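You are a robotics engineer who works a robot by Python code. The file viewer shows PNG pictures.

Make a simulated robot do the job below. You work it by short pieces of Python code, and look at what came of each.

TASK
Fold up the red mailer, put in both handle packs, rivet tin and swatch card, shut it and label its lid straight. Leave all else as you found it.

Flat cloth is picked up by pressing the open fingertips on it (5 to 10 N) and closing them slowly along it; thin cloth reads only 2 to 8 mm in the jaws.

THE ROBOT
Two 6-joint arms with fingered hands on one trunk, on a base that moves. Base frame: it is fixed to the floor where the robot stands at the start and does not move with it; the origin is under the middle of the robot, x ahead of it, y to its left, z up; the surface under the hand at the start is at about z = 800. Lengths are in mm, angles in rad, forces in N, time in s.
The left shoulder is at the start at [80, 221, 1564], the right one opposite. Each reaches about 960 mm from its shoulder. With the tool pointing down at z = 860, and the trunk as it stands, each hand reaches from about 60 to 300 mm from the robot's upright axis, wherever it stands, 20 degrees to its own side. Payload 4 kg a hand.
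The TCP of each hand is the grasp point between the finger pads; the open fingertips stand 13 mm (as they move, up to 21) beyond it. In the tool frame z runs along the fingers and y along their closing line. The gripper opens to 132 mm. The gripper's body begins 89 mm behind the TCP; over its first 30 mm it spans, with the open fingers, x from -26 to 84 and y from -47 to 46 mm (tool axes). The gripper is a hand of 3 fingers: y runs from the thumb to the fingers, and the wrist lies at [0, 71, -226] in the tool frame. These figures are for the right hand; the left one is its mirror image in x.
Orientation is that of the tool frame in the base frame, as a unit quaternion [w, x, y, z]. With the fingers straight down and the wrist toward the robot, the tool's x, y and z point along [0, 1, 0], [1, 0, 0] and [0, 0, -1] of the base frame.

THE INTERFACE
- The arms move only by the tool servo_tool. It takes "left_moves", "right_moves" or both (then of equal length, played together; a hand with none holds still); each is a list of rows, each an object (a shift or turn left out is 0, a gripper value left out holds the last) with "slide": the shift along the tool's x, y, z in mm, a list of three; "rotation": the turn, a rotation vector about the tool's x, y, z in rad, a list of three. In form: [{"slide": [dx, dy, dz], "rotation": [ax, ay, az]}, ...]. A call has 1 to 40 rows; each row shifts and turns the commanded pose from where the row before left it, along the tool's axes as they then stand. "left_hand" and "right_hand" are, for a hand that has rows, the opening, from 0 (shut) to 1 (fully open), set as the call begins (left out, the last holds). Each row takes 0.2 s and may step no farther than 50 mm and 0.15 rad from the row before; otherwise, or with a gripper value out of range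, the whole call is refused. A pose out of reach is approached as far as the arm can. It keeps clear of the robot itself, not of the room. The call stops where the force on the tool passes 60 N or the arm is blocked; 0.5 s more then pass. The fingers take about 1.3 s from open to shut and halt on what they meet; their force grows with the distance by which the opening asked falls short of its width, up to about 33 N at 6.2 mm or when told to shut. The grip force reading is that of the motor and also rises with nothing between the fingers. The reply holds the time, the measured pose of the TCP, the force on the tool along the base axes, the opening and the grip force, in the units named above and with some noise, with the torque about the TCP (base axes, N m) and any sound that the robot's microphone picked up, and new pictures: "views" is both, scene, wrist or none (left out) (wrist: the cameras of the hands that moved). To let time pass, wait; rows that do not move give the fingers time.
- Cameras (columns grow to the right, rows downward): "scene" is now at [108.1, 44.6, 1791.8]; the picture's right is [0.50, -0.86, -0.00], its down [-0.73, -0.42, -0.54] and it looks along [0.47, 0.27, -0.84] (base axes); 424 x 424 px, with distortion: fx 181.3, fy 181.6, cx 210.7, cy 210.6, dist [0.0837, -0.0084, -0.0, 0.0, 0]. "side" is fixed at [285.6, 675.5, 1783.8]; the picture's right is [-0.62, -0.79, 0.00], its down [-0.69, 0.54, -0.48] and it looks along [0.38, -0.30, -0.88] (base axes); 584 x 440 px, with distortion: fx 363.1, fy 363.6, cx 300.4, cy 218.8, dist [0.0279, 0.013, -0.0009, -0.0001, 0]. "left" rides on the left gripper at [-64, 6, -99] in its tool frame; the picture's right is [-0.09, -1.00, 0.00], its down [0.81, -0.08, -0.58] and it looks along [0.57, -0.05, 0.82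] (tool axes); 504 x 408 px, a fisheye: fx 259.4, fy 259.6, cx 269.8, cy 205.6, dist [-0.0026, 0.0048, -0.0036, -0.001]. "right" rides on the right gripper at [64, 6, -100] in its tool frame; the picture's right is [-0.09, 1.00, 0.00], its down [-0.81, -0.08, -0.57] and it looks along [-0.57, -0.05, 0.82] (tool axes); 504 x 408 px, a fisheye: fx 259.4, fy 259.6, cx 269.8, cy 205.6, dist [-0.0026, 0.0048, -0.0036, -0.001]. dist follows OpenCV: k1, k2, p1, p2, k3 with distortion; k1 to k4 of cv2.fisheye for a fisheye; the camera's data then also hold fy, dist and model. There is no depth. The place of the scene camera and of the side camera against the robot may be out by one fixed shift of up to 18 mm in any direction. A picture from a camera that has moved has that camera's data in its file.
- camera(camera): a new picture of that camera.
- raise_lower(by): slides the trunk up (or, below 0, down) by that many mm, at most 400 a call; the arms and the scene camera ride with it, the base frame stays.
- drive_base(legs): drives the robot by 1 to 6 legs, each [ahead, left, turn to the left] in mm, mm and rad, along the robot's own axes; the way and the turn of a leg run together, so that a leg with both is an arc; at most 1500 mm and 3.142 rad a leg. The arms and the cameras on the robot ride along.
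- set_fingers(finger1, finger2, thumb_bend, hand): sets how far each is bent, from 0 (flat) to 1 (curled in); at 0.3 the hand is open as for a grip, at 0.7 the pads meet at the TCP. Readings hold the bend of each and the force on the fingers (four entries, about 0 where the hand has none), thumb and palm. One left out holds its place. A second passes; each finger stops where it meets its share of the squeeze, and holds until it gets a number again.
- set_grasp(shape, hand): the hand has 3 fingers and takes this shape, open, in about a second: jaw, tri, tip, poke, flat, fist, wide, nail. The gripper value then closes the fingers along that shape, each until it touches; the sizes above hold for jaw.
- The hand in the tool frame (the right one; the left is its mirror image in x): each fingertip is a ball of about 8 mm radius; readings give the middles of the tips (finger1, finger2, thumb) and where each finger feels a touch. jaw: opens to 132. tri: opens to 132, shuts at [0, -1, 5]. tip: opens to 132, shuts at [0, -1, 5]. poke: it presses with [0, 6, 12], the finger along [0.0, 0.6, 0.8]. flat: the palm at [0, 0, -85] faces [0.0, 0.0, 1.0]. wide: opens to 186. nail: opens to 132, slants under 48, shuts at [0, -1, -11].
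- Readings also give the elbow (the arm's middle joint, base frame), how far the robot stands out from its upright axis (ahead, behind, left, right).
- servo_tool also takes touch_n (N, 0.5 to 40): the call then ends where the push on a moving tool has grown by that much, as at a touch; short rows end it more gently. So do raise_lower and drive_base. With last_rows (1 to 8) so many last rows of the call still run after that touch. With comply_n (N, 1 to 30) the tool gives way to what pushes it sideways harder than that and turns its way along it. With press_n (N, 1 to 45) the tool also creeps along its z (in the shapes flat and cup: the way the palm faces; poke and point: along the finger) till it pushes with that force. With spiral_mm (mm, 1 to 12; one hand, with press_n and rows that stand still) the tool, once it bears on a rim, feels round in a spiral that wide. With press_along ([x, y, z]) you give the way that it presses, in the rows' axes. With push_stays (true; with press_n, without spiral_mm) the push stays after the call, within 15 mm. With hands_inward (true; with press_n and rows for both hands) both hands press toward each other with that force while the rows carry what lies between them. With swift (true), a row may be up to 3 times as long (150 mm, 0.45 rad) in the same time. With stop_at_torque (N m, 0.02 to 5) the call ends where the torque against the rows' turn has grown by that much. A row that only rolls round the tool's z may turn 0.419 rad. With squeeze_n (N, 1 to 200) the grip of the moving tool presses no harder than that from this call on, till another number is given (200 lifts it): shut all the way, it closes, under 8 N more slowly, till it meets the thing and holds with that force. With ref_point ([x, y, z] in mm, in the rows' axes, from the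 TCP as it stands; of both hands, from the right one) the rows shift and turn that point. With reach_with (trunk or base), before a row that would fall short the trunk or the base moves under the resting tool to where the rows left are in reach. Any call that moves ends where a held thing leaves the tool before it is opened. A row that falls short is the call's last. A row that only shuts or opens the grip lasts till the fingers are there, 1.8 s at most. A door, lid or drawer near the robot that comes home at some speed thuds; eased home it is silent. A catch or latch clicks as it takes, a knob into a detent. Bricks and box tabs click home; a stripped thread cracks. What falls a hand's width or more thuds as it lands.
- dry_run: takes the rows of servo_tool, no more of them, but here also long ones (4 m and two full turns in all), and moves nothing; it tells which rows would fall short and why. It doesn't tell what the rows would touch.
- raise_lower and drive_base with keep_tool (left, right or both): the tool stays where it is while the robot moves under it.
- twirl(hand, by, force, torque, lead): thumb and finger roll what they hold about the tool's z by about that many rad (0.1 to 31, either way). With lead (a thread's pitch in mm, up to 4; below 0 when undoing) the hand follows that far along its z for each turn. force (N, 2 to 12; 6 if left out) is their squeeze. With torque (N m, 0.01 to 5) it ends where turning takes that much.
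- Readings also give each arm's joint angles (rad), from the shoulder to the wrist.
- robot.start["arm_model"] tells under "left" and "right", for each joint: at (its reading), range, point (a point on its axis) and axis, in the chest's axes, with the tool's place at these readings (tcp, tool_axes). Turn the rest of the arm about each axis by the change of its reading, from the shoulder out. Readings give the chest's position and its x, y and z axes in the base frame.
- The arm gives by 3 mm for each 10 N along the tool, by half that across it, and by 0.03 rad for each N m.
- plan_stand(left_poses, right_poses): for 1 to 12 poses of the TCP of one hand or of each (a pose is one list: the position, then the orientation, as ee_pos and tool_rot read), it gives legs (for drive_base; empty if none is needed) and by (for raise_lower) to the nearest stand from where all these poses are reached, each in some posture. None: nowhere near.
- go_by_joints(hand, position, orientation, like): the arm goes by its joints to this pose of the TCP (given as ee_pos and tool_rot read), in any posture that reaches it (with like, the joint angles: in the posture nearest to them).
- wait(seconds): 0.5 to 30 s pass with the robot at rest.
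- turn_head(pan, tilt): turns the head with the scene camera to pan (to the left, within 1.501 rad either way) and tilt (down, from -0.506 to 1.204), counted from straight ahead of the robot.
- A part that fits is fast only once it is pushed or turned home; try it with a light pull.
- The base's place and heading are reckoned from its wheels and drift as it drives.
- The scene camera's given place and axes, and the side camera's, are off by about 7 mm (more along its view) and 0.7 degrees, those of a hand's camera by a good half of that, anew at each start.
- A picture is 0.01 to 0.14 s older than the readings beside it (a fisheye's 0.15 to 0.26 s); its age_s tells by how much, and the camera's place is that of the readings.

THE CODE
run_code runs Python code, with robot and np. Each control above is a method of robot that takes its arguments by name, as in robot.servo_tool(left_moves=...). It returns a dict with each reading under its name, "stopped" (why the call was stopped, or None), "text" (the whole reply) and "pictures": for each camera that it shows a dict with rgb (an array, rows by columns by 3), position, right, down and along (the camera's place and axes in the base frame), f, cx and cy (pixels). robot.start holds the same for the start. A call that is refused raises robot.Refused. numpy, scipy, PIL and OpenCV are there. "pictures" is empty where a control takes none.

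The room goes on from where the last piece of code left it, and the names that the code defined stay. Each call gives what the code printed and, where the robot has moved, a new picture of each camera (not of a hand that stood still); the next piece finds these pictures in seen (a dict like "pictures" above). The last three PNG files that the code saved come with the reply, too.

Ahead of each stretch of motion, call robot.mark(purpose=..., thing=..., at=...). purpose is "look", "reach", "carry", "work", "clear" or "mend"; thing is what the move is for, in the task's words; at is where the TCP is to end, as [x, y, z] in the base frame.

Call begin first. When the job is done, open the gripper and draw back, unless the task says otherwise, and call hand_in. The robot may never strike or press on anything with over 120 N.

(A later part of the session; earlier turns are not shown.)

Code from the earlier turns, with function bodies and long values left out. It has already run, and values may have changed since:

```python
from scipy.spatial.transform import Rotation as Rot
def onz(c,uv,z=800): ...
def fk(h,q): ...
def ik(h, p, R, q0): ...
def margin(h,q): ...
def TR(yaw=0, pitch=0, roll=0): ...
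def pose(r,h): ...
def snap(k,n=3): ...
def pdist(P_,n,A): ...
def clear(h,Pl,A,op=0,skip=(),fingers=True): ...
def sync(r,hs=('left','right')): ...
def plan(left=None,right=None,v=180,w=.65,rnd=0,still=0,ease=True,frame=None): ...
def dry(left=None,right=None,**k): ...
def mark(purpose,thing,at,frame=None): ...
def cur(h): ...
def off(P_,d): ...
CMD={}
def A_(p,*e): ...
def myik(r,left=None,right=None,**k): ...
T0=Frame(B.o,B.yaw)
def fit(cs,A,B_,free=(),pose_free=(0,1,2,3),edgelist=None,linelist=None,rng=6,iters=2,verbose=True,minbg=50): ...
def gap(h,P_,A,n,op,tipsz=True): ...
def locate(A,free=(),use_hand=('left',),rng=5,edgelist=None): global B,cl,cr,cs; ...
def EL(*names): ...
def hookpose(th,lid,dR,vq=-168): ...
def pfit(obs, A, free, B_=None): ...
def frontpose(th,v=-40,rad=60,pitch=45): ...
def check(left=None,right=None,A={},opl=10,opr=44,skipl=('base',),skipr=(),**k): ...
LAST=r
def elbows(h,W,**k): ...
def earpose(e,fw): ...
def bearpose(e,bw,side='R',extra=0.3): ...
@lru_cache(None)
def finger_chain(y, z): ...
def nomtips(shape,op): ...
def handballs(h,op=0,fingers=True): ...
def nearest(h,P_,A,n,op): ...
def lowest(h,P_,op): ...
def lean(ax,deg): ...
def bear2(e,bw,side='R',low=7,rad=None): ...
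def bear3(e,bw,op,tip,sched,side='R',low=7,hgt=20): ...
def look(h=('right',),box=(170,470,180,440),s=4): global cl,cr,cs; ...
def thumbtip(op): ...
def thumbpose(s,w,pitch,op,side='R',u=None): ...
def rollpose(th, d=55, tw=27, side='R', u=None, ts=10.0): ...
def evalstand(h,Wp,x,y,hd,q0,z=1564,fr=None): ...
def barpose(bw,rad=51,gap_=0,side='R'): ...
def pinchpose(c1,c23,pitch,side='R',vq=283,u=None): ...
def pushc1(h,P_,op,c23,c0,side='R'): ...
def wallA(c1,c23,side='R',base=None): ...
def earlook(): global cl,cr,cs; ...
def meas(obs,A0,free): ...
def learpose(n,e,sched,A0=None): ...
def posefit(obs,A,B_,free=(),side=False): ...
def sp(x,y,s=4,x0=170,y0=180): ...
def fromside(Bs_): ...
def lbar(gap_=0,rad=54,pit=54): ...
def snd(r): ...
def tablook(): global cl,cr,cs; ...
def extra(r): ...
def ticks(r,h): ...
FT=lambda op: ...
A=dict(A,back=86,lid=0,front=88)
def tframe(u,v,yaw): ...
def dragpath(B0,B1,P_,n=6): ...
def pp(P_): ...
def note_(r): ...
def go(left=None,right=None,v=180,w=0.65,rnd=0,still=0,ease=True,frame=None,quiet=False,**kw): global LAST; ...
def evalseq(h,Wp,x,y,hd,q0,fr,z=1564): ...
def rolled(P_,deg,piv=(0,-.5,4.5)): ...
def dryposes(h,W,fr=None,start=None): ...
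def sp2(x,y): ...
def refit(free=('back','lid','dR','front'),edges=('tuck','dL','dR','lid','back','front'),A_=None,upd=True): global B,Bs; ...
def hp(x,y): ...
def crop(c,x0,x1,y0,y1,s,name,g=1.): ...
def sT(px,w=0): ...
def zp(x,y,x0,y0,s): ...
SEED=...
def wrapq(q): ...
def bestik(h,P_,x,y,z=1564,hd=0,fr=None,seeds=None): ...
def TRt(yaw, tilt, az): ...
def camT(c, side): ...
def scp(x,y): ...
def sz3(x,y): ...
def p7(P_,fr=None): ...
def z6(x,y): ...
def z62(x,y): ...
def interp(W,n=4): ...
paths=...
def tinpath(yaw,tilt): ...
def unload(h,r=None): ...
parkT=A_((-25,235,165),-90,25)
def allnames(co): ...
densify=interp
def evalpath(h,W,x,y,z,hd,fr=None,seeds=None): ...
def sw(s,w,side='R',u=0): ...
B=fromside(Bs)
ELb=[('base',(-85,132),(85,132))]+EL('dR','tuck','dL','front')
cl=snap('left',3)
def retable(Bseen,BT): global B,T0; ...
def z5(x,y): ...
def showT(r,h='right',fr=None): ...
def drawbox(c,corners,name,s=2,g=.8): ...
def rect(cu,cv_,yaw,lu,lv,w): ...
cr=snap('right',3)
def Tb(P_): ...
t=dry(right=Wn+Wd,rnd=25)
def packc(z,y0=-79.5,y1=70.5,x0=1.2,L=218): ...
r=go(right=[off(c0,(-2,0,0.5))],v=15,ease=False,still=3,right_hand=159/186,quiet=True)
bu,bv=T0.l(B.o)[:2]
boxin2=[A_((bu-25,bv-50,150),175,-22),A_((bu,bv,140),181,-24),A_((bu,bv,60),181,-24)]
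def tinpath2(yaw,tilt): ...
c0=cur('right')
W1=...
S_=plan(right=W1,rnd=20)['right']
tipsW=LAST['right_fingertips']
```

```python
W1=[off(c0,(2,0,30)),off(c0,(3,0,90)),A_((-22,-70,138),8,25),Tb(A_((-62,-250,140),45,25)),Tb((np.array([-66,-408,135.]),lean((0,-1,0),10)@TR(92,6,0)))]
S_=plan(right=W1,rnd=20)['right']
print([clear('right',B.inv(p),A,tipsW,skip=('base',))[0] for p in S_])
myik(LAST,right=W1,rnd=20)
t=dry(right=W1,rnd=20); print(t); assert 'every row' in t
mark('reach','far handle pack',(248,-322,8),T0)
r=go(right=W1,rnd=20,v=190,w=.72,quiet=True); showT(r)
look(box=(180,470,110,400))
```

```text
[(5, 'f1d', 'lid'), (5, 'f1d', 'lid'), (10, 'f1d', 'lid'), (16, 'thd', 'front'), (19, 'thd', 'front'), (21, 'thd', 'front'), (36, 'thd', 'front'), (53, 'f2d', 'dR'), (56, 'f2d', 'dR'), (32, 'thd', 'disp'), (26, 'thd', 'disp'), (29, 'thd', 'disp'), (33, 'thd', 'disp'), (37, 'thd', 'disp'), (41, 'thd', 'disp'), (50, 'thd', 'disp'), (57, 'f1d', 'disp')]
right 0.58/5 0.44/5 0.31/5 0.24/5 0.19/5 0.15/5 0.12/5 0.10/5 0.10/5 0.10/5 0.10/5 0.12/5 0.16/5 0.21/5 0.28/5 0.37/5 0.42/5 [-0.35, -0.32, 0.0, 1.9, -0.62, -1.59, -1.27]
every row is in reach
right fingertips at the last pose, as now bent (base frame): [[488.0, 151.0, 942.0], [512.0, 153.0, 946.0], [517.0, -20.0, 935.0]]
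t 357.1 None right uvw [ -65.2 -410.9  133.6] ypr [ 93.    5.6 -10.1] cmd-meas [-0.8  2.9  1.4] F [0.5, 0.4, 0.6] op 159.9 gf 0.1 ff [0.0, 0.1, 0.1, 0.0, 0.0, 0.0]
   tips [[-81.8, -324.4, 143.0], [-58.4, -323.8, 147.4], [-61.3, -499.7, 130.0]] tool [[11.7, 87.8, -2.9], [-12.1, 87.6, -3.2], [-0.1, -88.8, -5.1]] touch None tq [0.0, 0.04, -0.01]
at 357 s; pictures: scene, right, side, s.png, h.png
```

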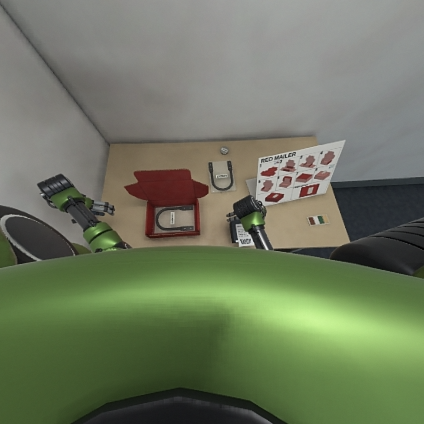

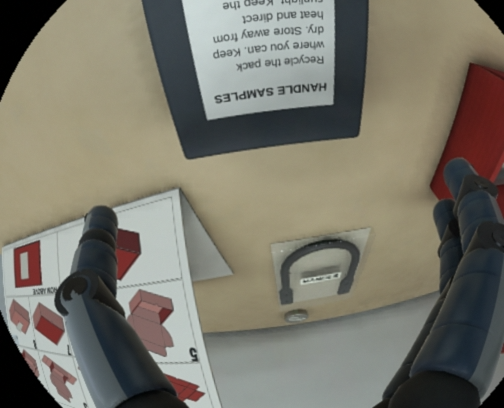

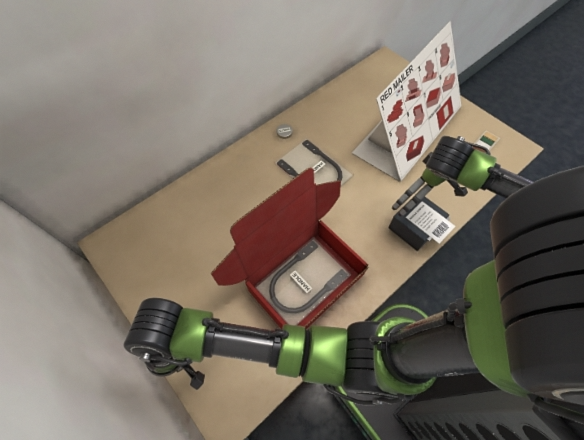

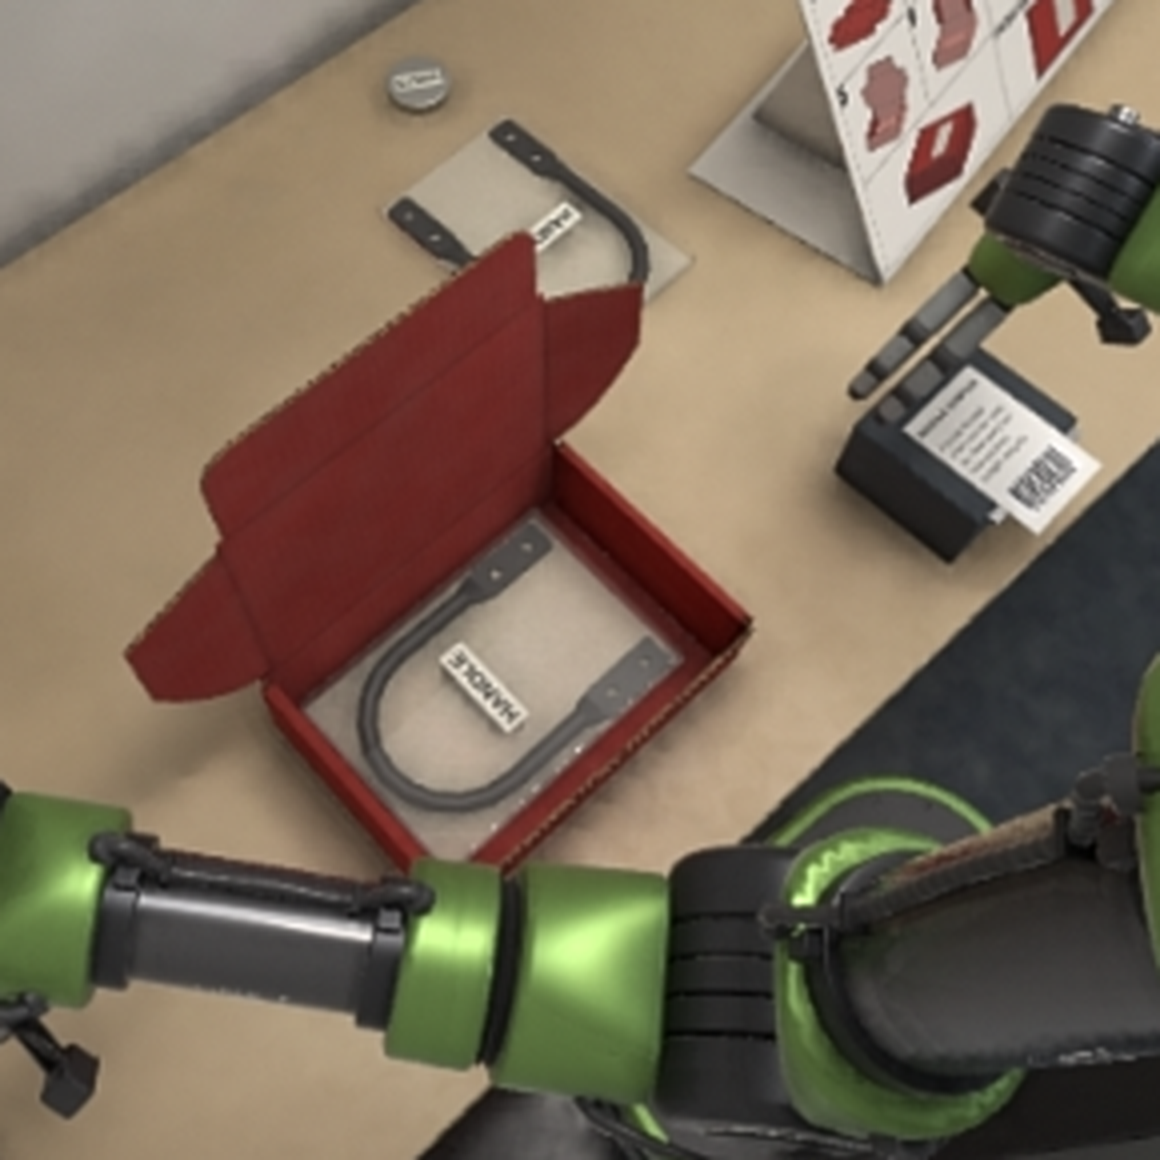

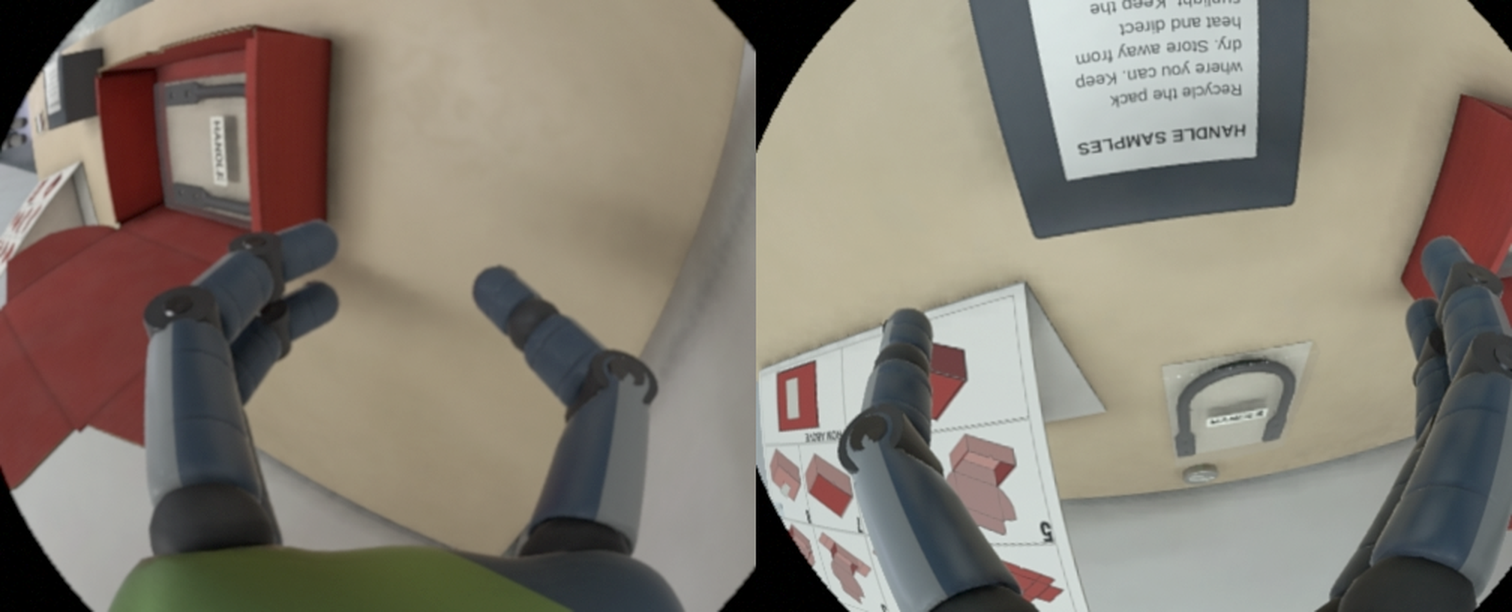

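```python
def armpts(h,q):
    P=fk(h,q)[2]; P=[np.array(a) for a in P]
    return P
print([a.round() for a in armpts('left',np.array(LAST['left_joint angles']))])
def armballs(h,q):
    P=armpts(h,q); S,E,Wr=P[1],P[3],P[5]; p,R=fk(h,q)[:2]
    L=[(S+(E-S)*t,60) for t in np.linspace(0.2,.85,5)]+[(E,68)]+[(E+(Wr-E)*t,52) for t in np.linspace(.15,.85,7)]+[(Wr,58)]
    L+=[(p+R@np.array([0,y,z]),r_) for y,z,r_ in ((35,-170,42),(0,-110,45),(0,-50,50))]
    return np.array([a for a,b in L]),np.array([b for a,b in L])
def armclear(ql,qr):
    a,ra=armballs('left',ql); b,rb=armballs('right',qr)
    return round(float((np.linalg.norm(a[:,None]-b[None],axis=2)-ra[:,None]-rb[None]).min()))
def qpath(h,W,x,y,z,hd,q0,fr=None,n=3):
    fr=fr or T0; Rz=Rot.from_euler('z',hd,degrees=True).as_matrix(); ch=np.array([x,y,z]); q=np.array(q0,float); o=[]
    for P_ in densify(W,n):
        p,R=fr.pose(*P_); q,ok=ik(h,Rz.T@(p-ch),Rz.T@R,q); m,j=margin(h,q); e=fk(h,q)[2][3]
        o.append((q.copy(),round(float(m),2) if ok else -9,j,round(max(e[0]+30,abs(e[1])-200))))
    return o
def summ(o): return min((a[1],a[2]) for a in o),min(a[3] for a in o)
boxin0=[A_((bu-22,bv-60,152),8,26),A_((bu+6,bv,145),1,25),A_((bu+6,bv,60),1,25)]
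far0=[(np.array([77,-365,130.]),lean((0,-1,0),10)@TR(92,6,0)),(np.array([235,-335,80.]),TRt(93,8,0)),A_((248,-322,7),93,0),(np.array([225,-345,80.]),lean((0,-1,0),8)@TR(93,4,0)),(np.array([30,-375,125.]),lean((0,-1,0),10)@TR(90,12,0)),A_((-72,-290,142),50,25)]+boxin0
for st in [(280,300,1564,0),(295,300,1564,0),(280,300,1540,0),(260,300,1520,0),(300,270,1564,0)]:
    qL=bestik('left',T0.inv(CMD['left']),*st,seeds=[LAST['left_joint angles']])
    o=qpath('right',far0,*st,LAST['right_joint angles']); o2=qpath('right',far0[:1]+paths['far'],*st,LAST['right_joint angles'])
    print(st,qL,'| yaw0',summ(o),min(armclear(np.array(qL[3]),a[0]) for a in o),'| yaw180',summ(o2),min(armclear(np.array(qL[3]),a[0]) for a in o2))
    print('    ',[a[1] for a in o])
```

```text
[array([ 75., 219., 104.]), array([ 75., 219.,   1.]), array([  82.,  225., -111.]), array([ 126.,  267., -370.]), array([ 208.,  346., -392.]), array([ 374.,  506., -361.]), array([ 372.,  524., -428.])]
(280, 300, 1564, 0) (0.49, 5, 74, [0.96, -0.25, 0.0, 1.95, -0.17, -1.51, -2.5]) | yaw0 ((0.16, 5), 49) 57 | yaw180 ((0.28, 5), 49) -27
     [0.42, 0.43, 0.46, 0.51, 0.55, 0.62, 0.36, 0.62, 0.57, 0.55, 0.5, 0.49, 0.52, 0.37, 0.27, 0.25, 0.18, 0.16, 0.19, 0.2, 0.22, 0.24, 0.32, 0.4, 0.49]
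(295, 300, 1564, 0) (0.46, 6, 72, [1.0, -0.27, 0.0, 1.97, -0.16, -1.5, -2.54]) | yaw0 ((0.18, 5), 44) 42 | yaw180 ((0.21, 5), 53) -36
     [0.41, 0.42, 0.44, 0.49, 0.53, 0.59, 0.55, 0.6, 0.55, 0.53, 0.49, 0.49, 0.52, 0.37, 0.28, 0.26, 0.19, 0.18, 0.2, 0.21, 0.23, 0.24, 0.32, 0.41, 0.49]
(280, 300, 1540, 0) (0.42, 5, 75, [0.96, -0.24, 0.0, 2.02, -0.17, -1.58, -2.51]) | yaw0 ((0.09, 5), 47) 57 | yaw180 ((0.24, 5), 50) -42
     [0.36, 0.37, 0.4, 0.45, 0.49, 0.54, 0.62, 0.55, 0.51, 0.49, 0.44, 0.43, 0.46, 0.31, 0.21, 0.18, 0.11, 0.09, 0.13, 0.14, 0.15, 0.17, 0.25, 0.33, 0.41]
(260, 300, 1520, 0) (0.35, 5, 82, [0.91, -0.21, 0.0, 2.04, -0.18, -1.66, -2.47]) | yaw0 ((0.02, 5), 49) 75 | yaw180 ((0.3, 5), 49) -35
     [0.32, 0.34, 0.37, 0.43, 0.47, 0.52, 0.6, 0.52, 0.48, 0.46, 0.4, 0.39, 0.41, 0.25, 0.14, 0.11, 0.03, 0.02, 0.06, 0.07, 0.08, 0.11, 0.19, 0.27, 0.35]
(300, 270, 1564, 0) (0.4, 6, 87, [1.07, -0.21, 0.0, 1.92, -0.14, -1.5, -2.61]) | yaw0 ((0.17, 5), 49) 19 | yaw180 ((0.16, 5), 55) -51
     [0.34, 0.36, 0.39, 0.45, 0.5, 0.56, 0.47, 0.57, 0.52, 0.49, 0.44, 0.43, 0.44, 0.3, 0.22, 0.23, 0.17, 0.17, 0.21, 0.22, 0.24, 0.26, 0.35, 0.43, 0.52]
at 357 s; pictures: none, as the robot has not moved
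```

```python
A2,Bs2=refit(free=('dR',),edges=('tuck','dL','dR'))
Al,Bl=fit([cl],A,B,(),pose_free=(0,1,3),rng=5,linelist=[],iters=3,edgelist=ELb)
BlT=(T0.l(Bl.o),Bl.yaw-T0.yaw)
crPre=camT(cr,False)
FST=np.array([286.,300]); here=np.array(LAST['robot x, y, heading']); d=FST-here[:2]; print(here,d)
r=note_(robot.drive_base(legs=[[float(d[0]),float(d[1]),float(-here[2])]],keep_tool='left')); LAST=r; print(r['stopped'],r['robot x, y, heading'],r['chest position'])
sync(r)
look(box=(180,470,110,400))
Al,Bl=fit([cl],A,B,(),pose_free=(0,1,3),rng=6,linelist=[],iters=3,edgelist=ELb); retable(Bl,BlT)
showT(r)
```

```text
fit [(124, 0.14)] d [-0.6  0.1  0. ] dyaw -0.04 {'dR': 17.5}
shift [-0.6  0.1  0. ] -0.04
fit [(65, 0.31)] d [3.3 1.9 0. ] dyaw -0.87 {}
[140.7 251.6  -0. ] [145.3  48.4]
None [291.4, 296.9, -0.003] [287.1, 298.6, 1563.0]
fit [(83, 0.2)] d [2.7 0.6 0. ] dyaw -0.96 {}
T0 shift [-0.5 -1.4  0. ] -0.09
t 360.9 None right uvw [  84.8 -370.1  135.3] ypr [ 93.2   5.7 -10.1] cmd-meas [0. 0. 0.] F [0.2, 0.4, 0.0] op 159.9 gf 0.0 ff [0.0, 0.0, 0.1, 0.1, 0.1, 0.0]
   tips [[67.9, -283.6, 144.9], [91.3, -282.9, 149.3], [89.0, -458.9, 131.5]] tool [[11.7, 87.8, -2.9], [-12.1, 87.6, -3.2], [-0.1, -88.8, -5.1]] touch None tq [0.03, 0.01, 0.01]
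at 361 s; pictures: scene, right, left, side, s.png, h.png
```

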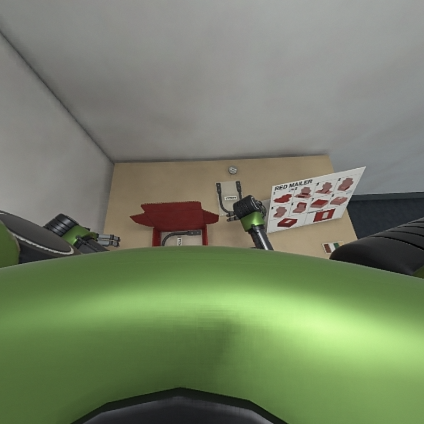

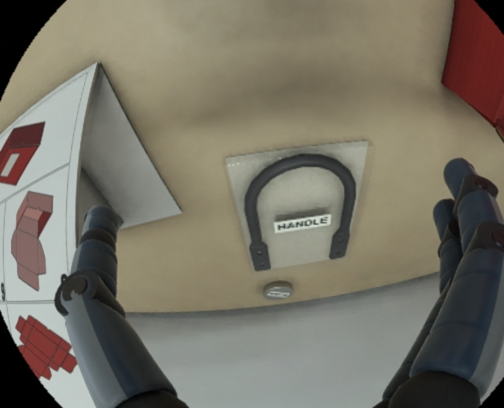

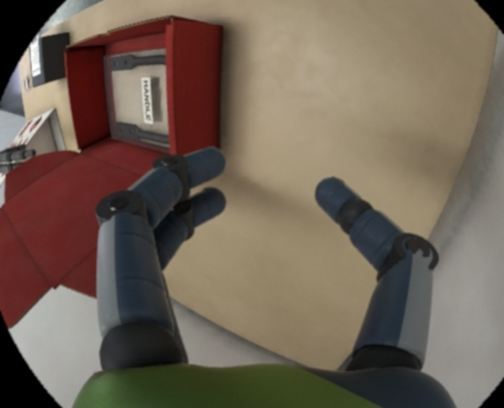

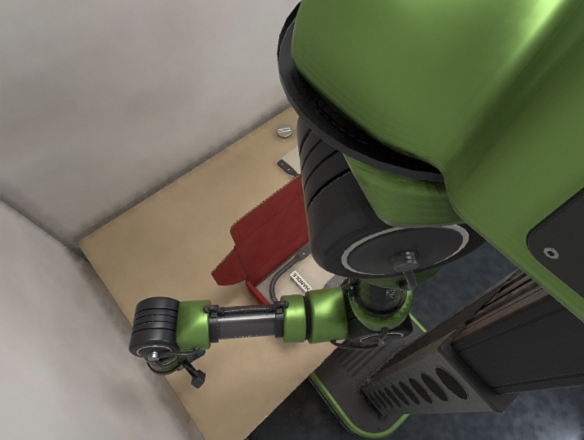

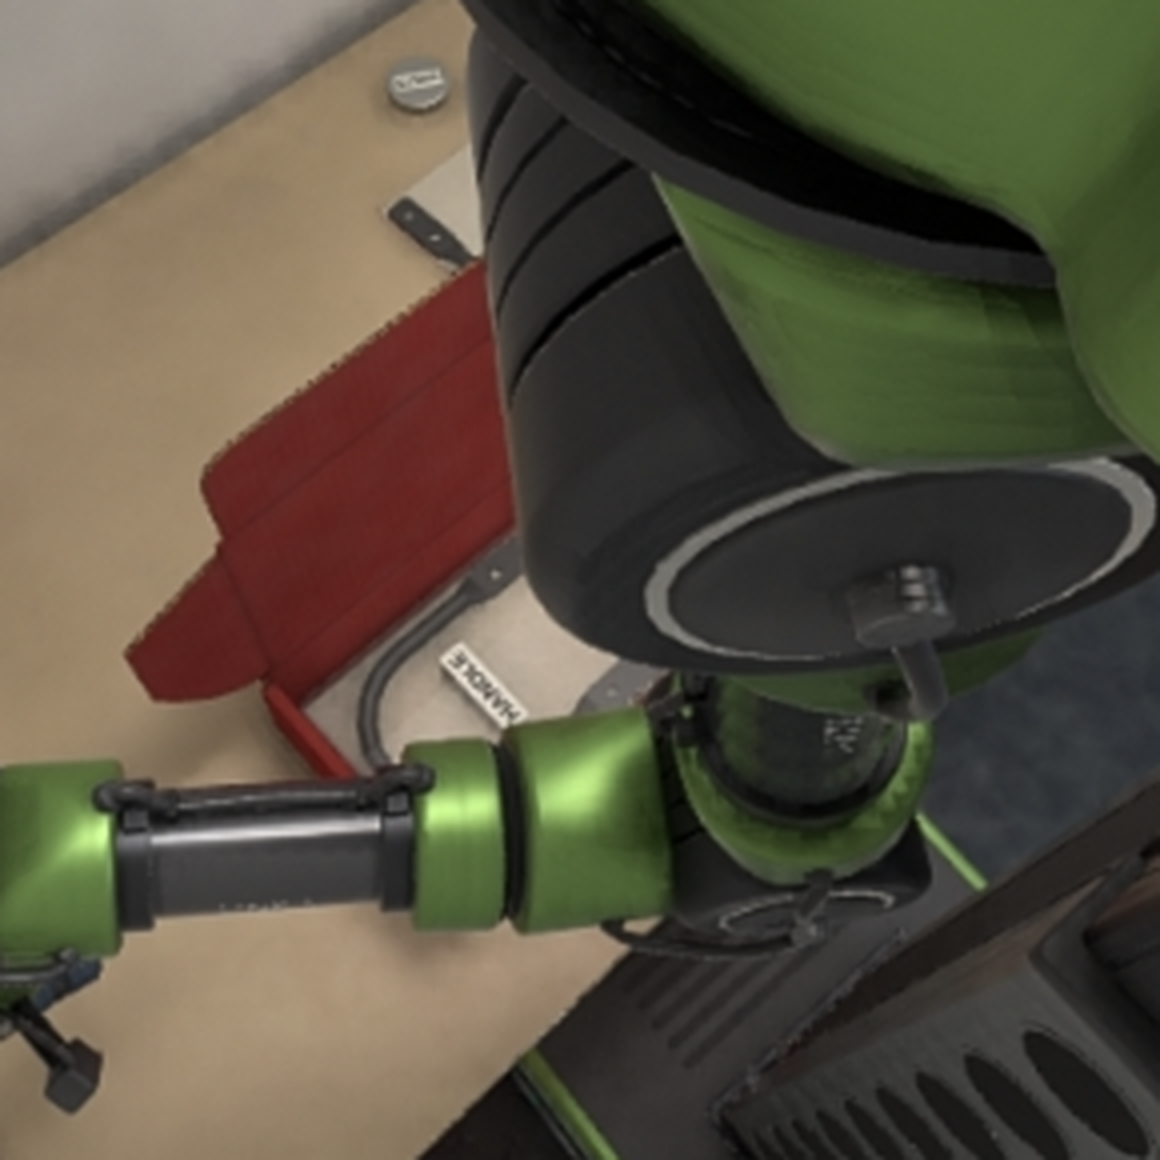

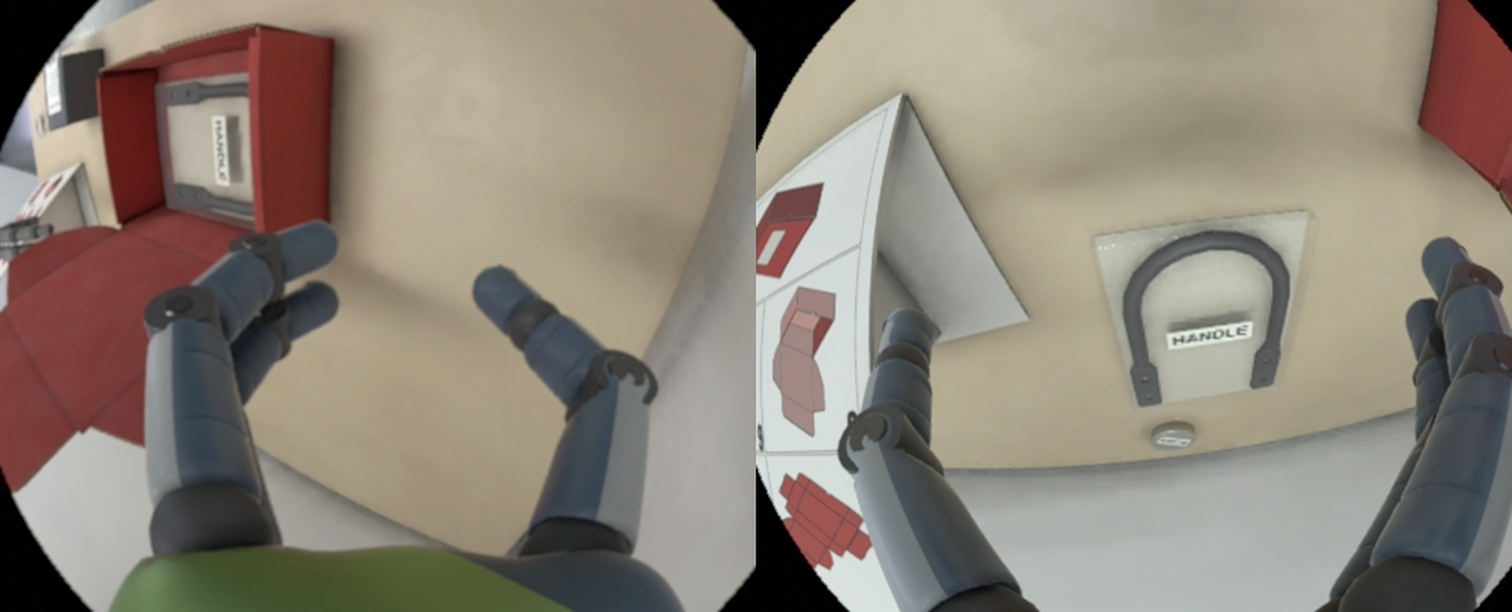

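```python
cr=snap('right',4); crT=camT(cr,False); crFar=crT
crop(cr,215,385,125,310,7,'z1.png',1.0)
drawbox(crT,[rect(248,-322,2.5,218,150,0),rect(248,-322,2.5,218,150,17)],'o.png',3)
```

```text
at 361 s; pictures: z1.png, o.png
```

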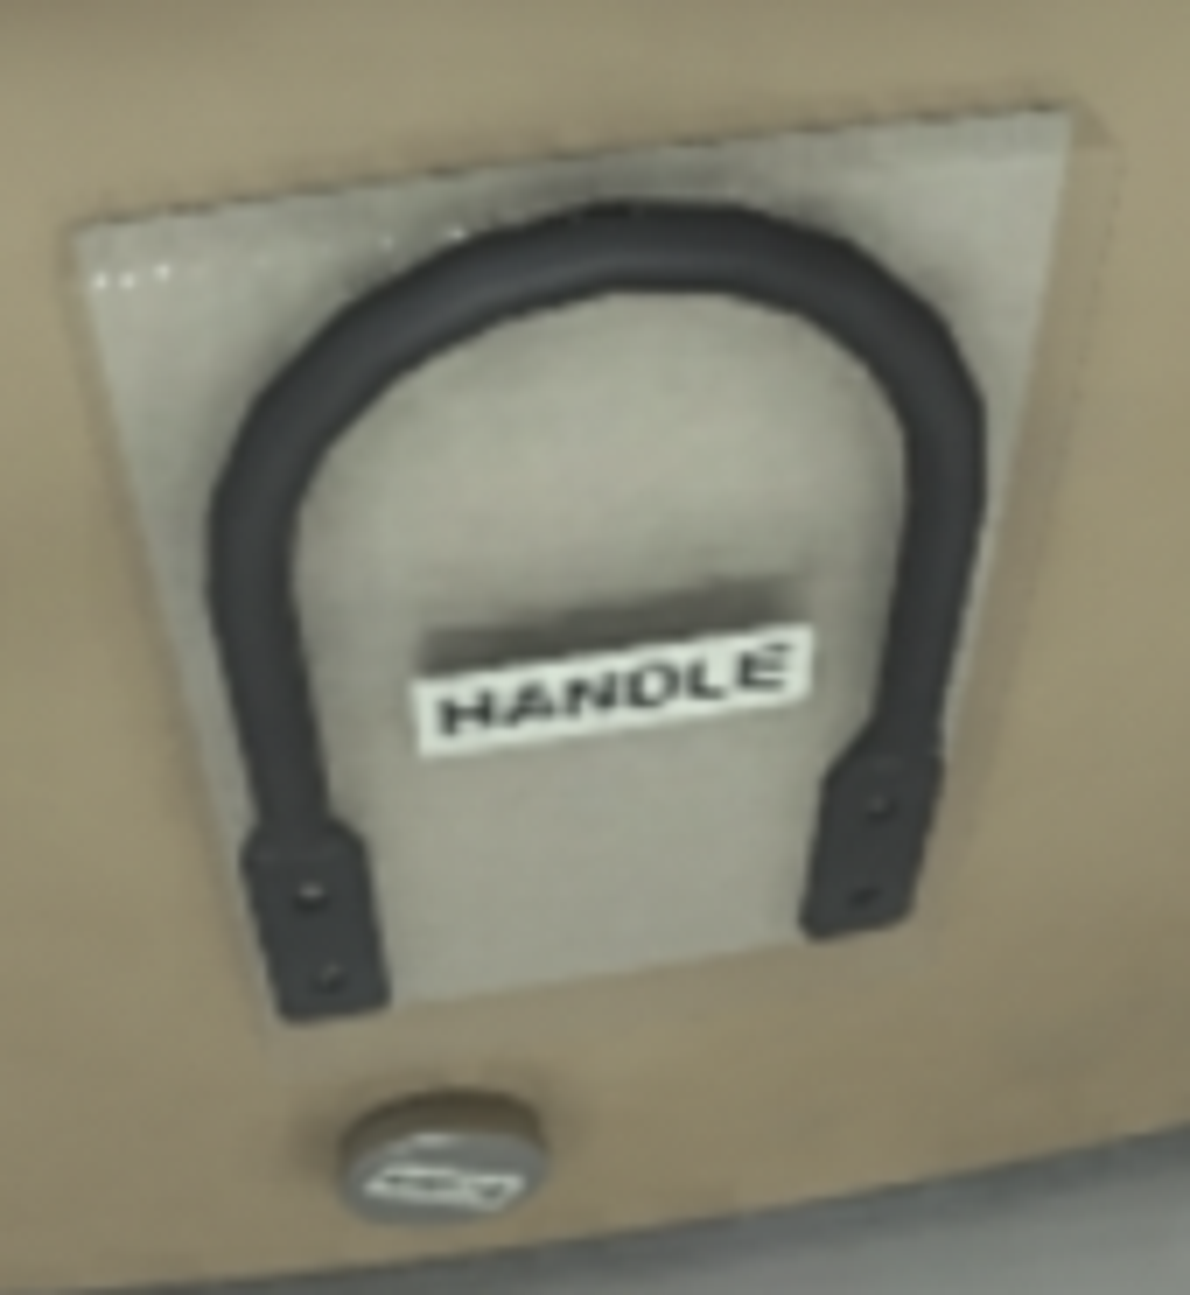

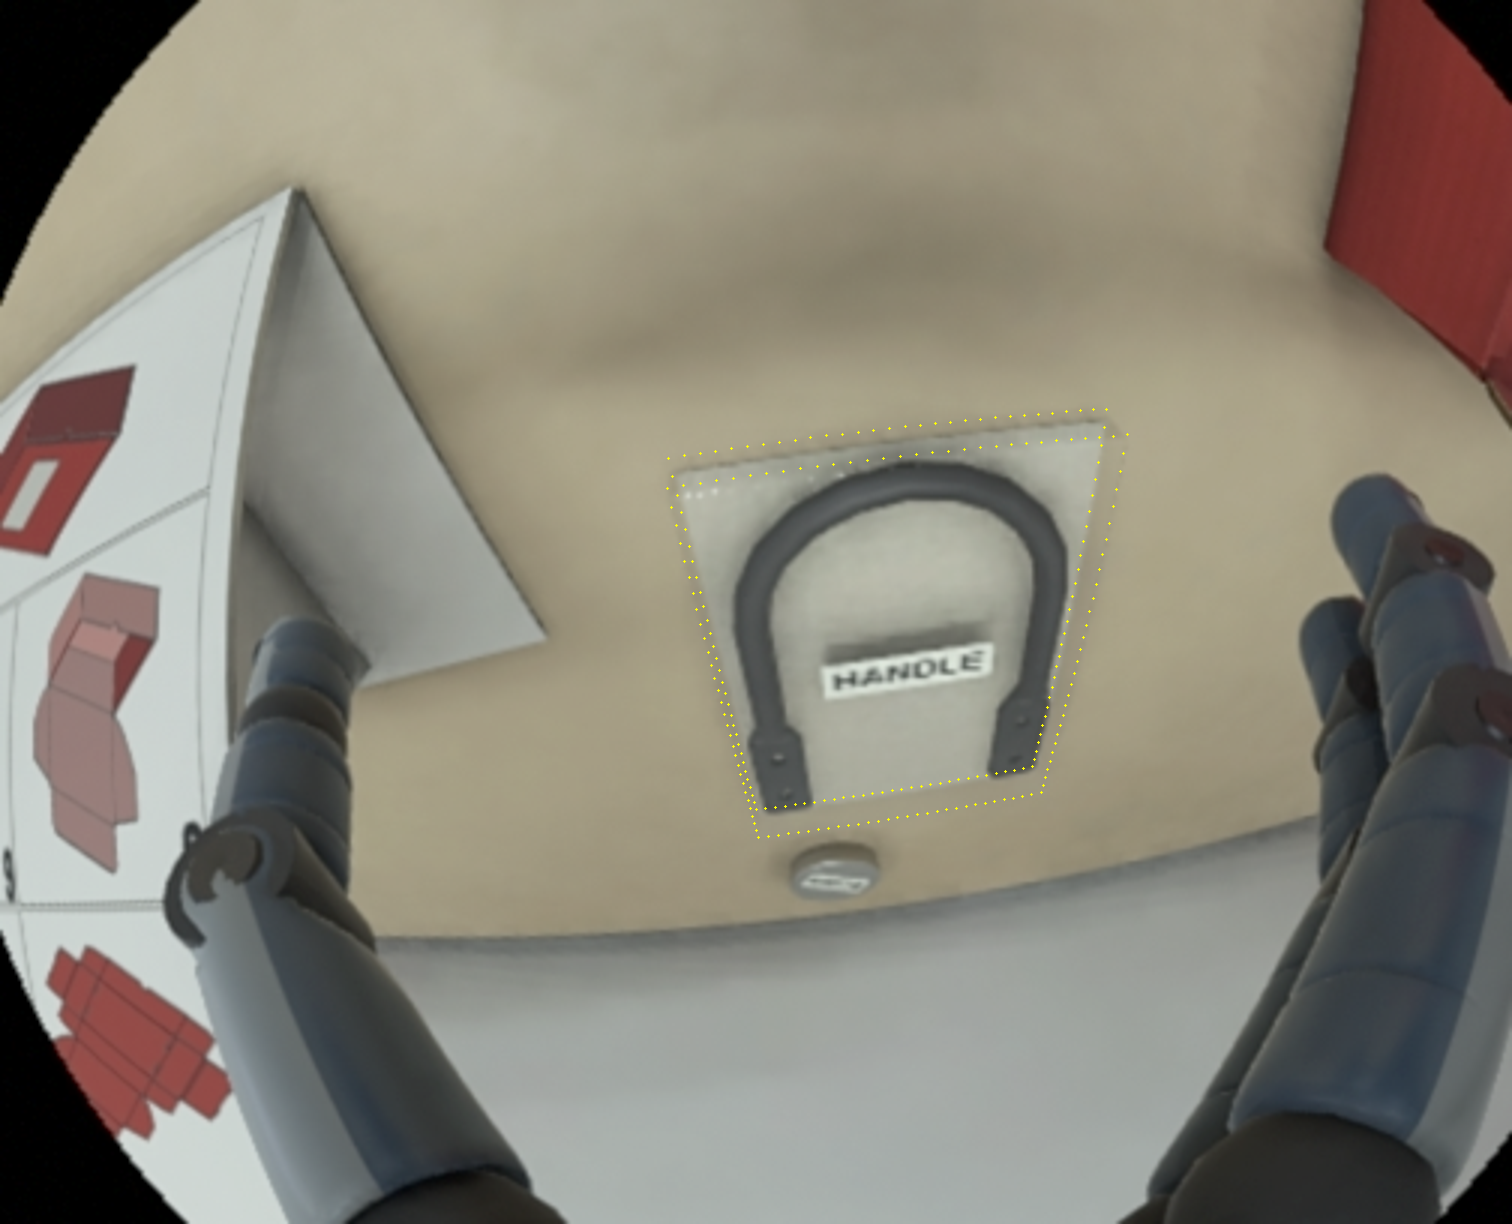

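```python
def z7(x,y): return zp(x,y,215,125,7)
Q=np.array([onz(crT,z7(*p),0.5) for p in [(75,232),(1072,112),(910,925),(282,1022)]]); print(Q.round(1),Q.mean(0))
print('tin',[onz(crT,z7(*p),w).round(1) for p,w in [((445,1090),0),((340,1165),14),((550,1150),14),((440,1224),18),((440,1128),18)]])
CARD=np.array([[30,-503,0],[185,-483,262],[260,-905,265],[102,-918,0.]])
cardpts=np.array([CARD[0]*(1-a)*(1-b)+CARD[1]*a*(1-b)+CARD[2]*a*b+CARD[3]*(1-a)*b for a in np.linspace(0,1,16) for b in np.linspace(0,1,20)])
def armroom(h,W,fr=None,A_=None,n=3,r=None):
    r=r or LAST; fr=fr or T0; ch=np.array(r['chest position']); hd=np.degrees(r['robot x, y, heading'][2]); Rz=Rot.from_euler('z',hd,degrees=True).as_matrix()
    o=qpath(h,W,ch[0],ch[1],ch[2],hd,r[h+'_joint angles'],fr,n); other='left' if h=='right' else 'right'; qo=np.array(r[other+'_joint angles']); db=[];dc=[];da=[];dw=[]
    for q,*_ in o:
        X,rr=armballs(h,q); X=X[:-2]@Rz.T+ch; rr=rr[:-2]
        db.append(min((round(float((pdist(B.l(X),n_,A_ or A)-rr).min())),n_) for n_ in ('lid','tuck','dL','dR')))
        XT=T0.l(X); dc.append(round(float((np.linalg.norm(XT[:,None]-cardpts[None],axis=2).min(1)-rr).min()))); dw.append(round(float((385-XT[:,1]-rr).min())))
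        da.append(armclear(qo,q) if h=='right' else armclear(q,qo))
    print('IK',summ(o),'box',min(db),'card',min(dc),'arms',min(da),'wall',min(dw))
    return o
cF=(251,-322.3); yF=2.5
Wf=[T0.inv(CMD['right']),(np.array([225,-335,95.]),TRt(93,6,0)),A_((cF[0],cF[1],50),90+yF,0),A_((cF[0],cF[1],14),90+yF,0)]
_=armroom('right',Wf)
bu,bv=T0.l(B.o)[:2]
Wb=[A_((cF[0],cF[1],7),90+yF,0),(np.array([235,-340,70.]),lean((0,-1,0),6)@TR(93,3,0)),(np.array([30,-378,122.]),lean((0,-1,0),8)@TR(90,12,0)),A_((-72,-290,142),50,25),A_((bu-22,bv-60,150),8,26),A_((bu+6,bv,140),1,25),A_((bu+6,bv,60),1,25)]
_=armroom('right',Wb)
print(dry(right=Wf[1:]+Wb,frame=T0,rnd=15,v=240))
```

```text
[[ 148.9 -399.7    0.5]
 [ 141.3 -251.9    0.5]
 [ 358.3 -239.8    0.5]
 [ 363.8 -387.3    0.5]] [ 253.1 -319.7    0.5]
tin [array([ 406.4, -350.3,    0. ]), array([ 413.2, -378.2,   14. ]), array([ 419.5, -325.8,   14. ]), array([ 447.3, -354.4,   18. ]), array([ 391.6, -353.7,   18. ])]
IK ((0.4, 5), 49) box (80, 'tuck') card 127 arms 241 wall 579
IK ((0.17, 5), 54) box (75, 'tuck') card 110 arms 48 wall 371
every row is in reach
right fingertips at the last pose, as now bent (base frame): [[616.0, 458.0, 902.0], [618.0, 434.0, 902.0], [456.0, 436.0, 829.0]]
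at 361 s; pictures: scene, side
```

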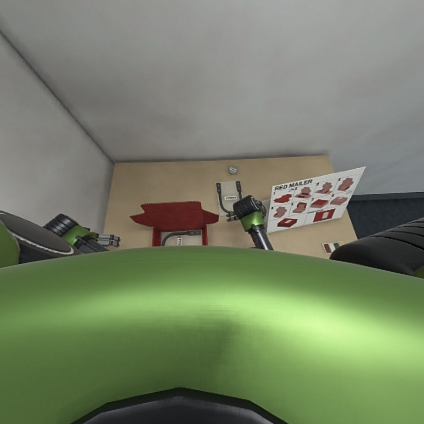

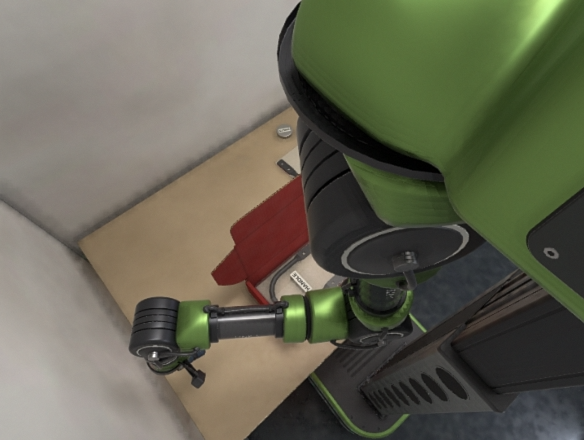

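```python
cF=(252.5,-320.5); yF=3.0
Wf=[(np.array([225,-333,95.]),TRt(93,6,0)),A_((cF[0],cF[1],55),90+yF,0),A_((cF[0],cF[1],22),90+yF,0)]
mark('reach','far handle pack',(cF[0],cF[1],7),T0)
r=go(right=Wf,frame=T0,rnd=20,v=170,right_hand=169/186,quiet=True); showT(r)
cr=snap('right',3); crT=camT(cr,False)
drawbox(crT,[rect(*cF,yF,218,150,0),rect(*cF,yF,218,150,17)],'o.png',2)
```

```text
t 363.1 None right uvw [ 254.8 -320.2   22.3] ypr [92.9  0.1 -0.2] cmd-meas [-2.3 -0.3 -0.3] F [-0.3, 0.1, 0.5] op 168.3 gf 0.0 ff [0.0, 0.0, 0.0, 0.0, 0.0, 0.0]
   tips [[237.7, -228.9, 29.4], [261.8, -226.3, 30.3], [259.0, -414.3, 29.5]] tool [[12.4, 92.1, -6.9], [-11.8, 93.4, -7.7], [0.6, -94.2, -7.3]] touch None tq [-0.03, 0.0, -0.01]
at 363 s; pictures: scene, right, side, o.png
```

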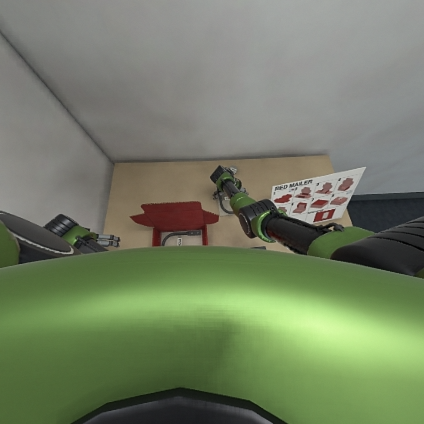

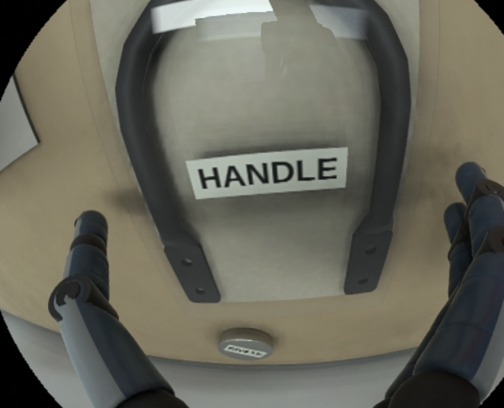

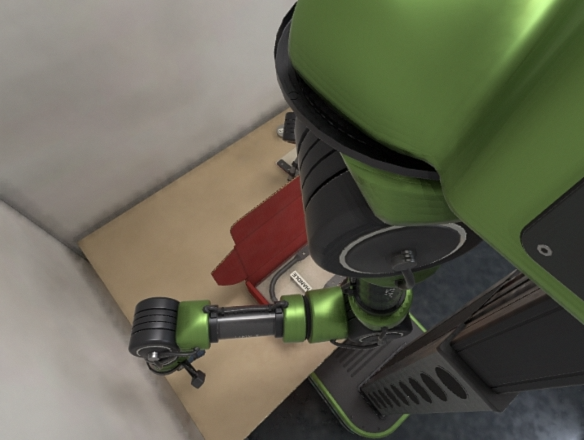

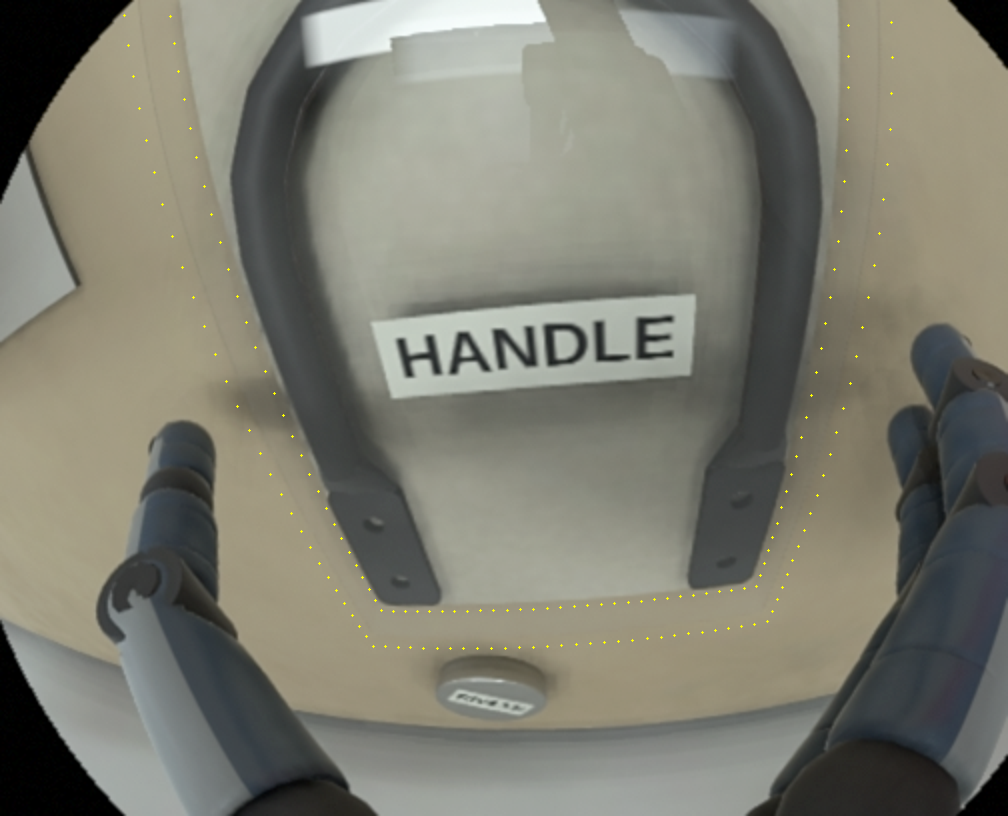

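```python
crTin=crT; crop(cr,205,290,315,375,14,'z1.png')
Pg=A_((cF[0]-2,cF[1]+1,3.5),90+yF,0)
r=go(right=[Pg],frame=T0,v=50,quiet=True); showT(r)
r=go(right=[Pg],frame=T0,still=4,right_hand=0,squeeze_n=14,quiet=True); showT(r)
mark('carry','far handle pack (into the red mailer)',(0,0,60))
r=go(right=[(np.array([cF[0]-5,cF[1]-2,34.]),TR(93,1,0))],frame=T0,v=50,still=1,quiet=True); showT(r)
cr=snap('right',3); crT=camT(cr,False)
p_,R_=T0.inv(pose(LAST,'right'))
drawbox(crT,[packc(8.5),packc(-8)],'o.png')
```

```text
t 364.0 None right uvw [ 250.6 -317.4    2.3] ypr [92.9  0.1 -0.2] cmd-meas [-0.1 -2.1  1.2] F [0.6, -0.1, -0.3] op 168.3 gf 0.1 ff [0.1, 0.0, 0.1, 0.0, 0.0, 0.1]
   tips [[233.5, -226.1, 9.4], [257.6, -223.5, 10.3], [254.8, -411.5, 9.5]] tool [[12.4, 92.1, -6.9], [-11.8, 93.4, -7.7], [0.6, -94.2, -7.3]] touch None tq [-0.01, -0.02, 0.01]
t 366.0 None right uvw [ 252.8 -316.9    4.8] ypr [92.9  0.6 -0.4] cmd-meas [-2.3 -2.6 -1.3] F [-0.8, 1.8, 6.8] op 157.3 gf 14.6 ff [8.1, 7.8, 0.0, 0.1, 11.8, 0.0]
   tips [[236.4, -236.7, 4.9], [260.8, -235.6, 5.1], [257.2, -406.4, 9.8]] tool [[12.3, 80.9, 0.7], [-12.1, 80.8, 0.6], [0.1, -89.5, -5.8]] touch [[12.0, 75.3, -5.3], [-12.8, 74.6, -4.8], [-0.7, -81.6, -11.6]] tq [0.28, 0.04, 0.04]
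t 367.6 None right uvw [ 247.6 -320.3   35.4] ypr [92.9  0.9 -0. ] cmd-meas [-0.1 -2.2 -1.4] F [-0.4, 0.7, -1.2] op 156.5 gf 14.2 ff [7.4, 7.3, 0.0, 0.0, 13.6, 0.0]
   tips [[231.2, -241.2, 35.0], [255.7, -240.0, 34.0], [252.1, -409.7, 39.8]] tool [[12.4, 79.8, 1.7], [-12.2, 79.7, 2.7], [0.1, -89.5, -5.8]] touch [[12.4, 71.4, -8.8], [-12.1, 71.8, -9.2], [-0.1, -82.2, -10.6]] tq [0.0, -0.01, -0.01]
at 368 s; pictures: scene, right, side, z1.png, o.png
```

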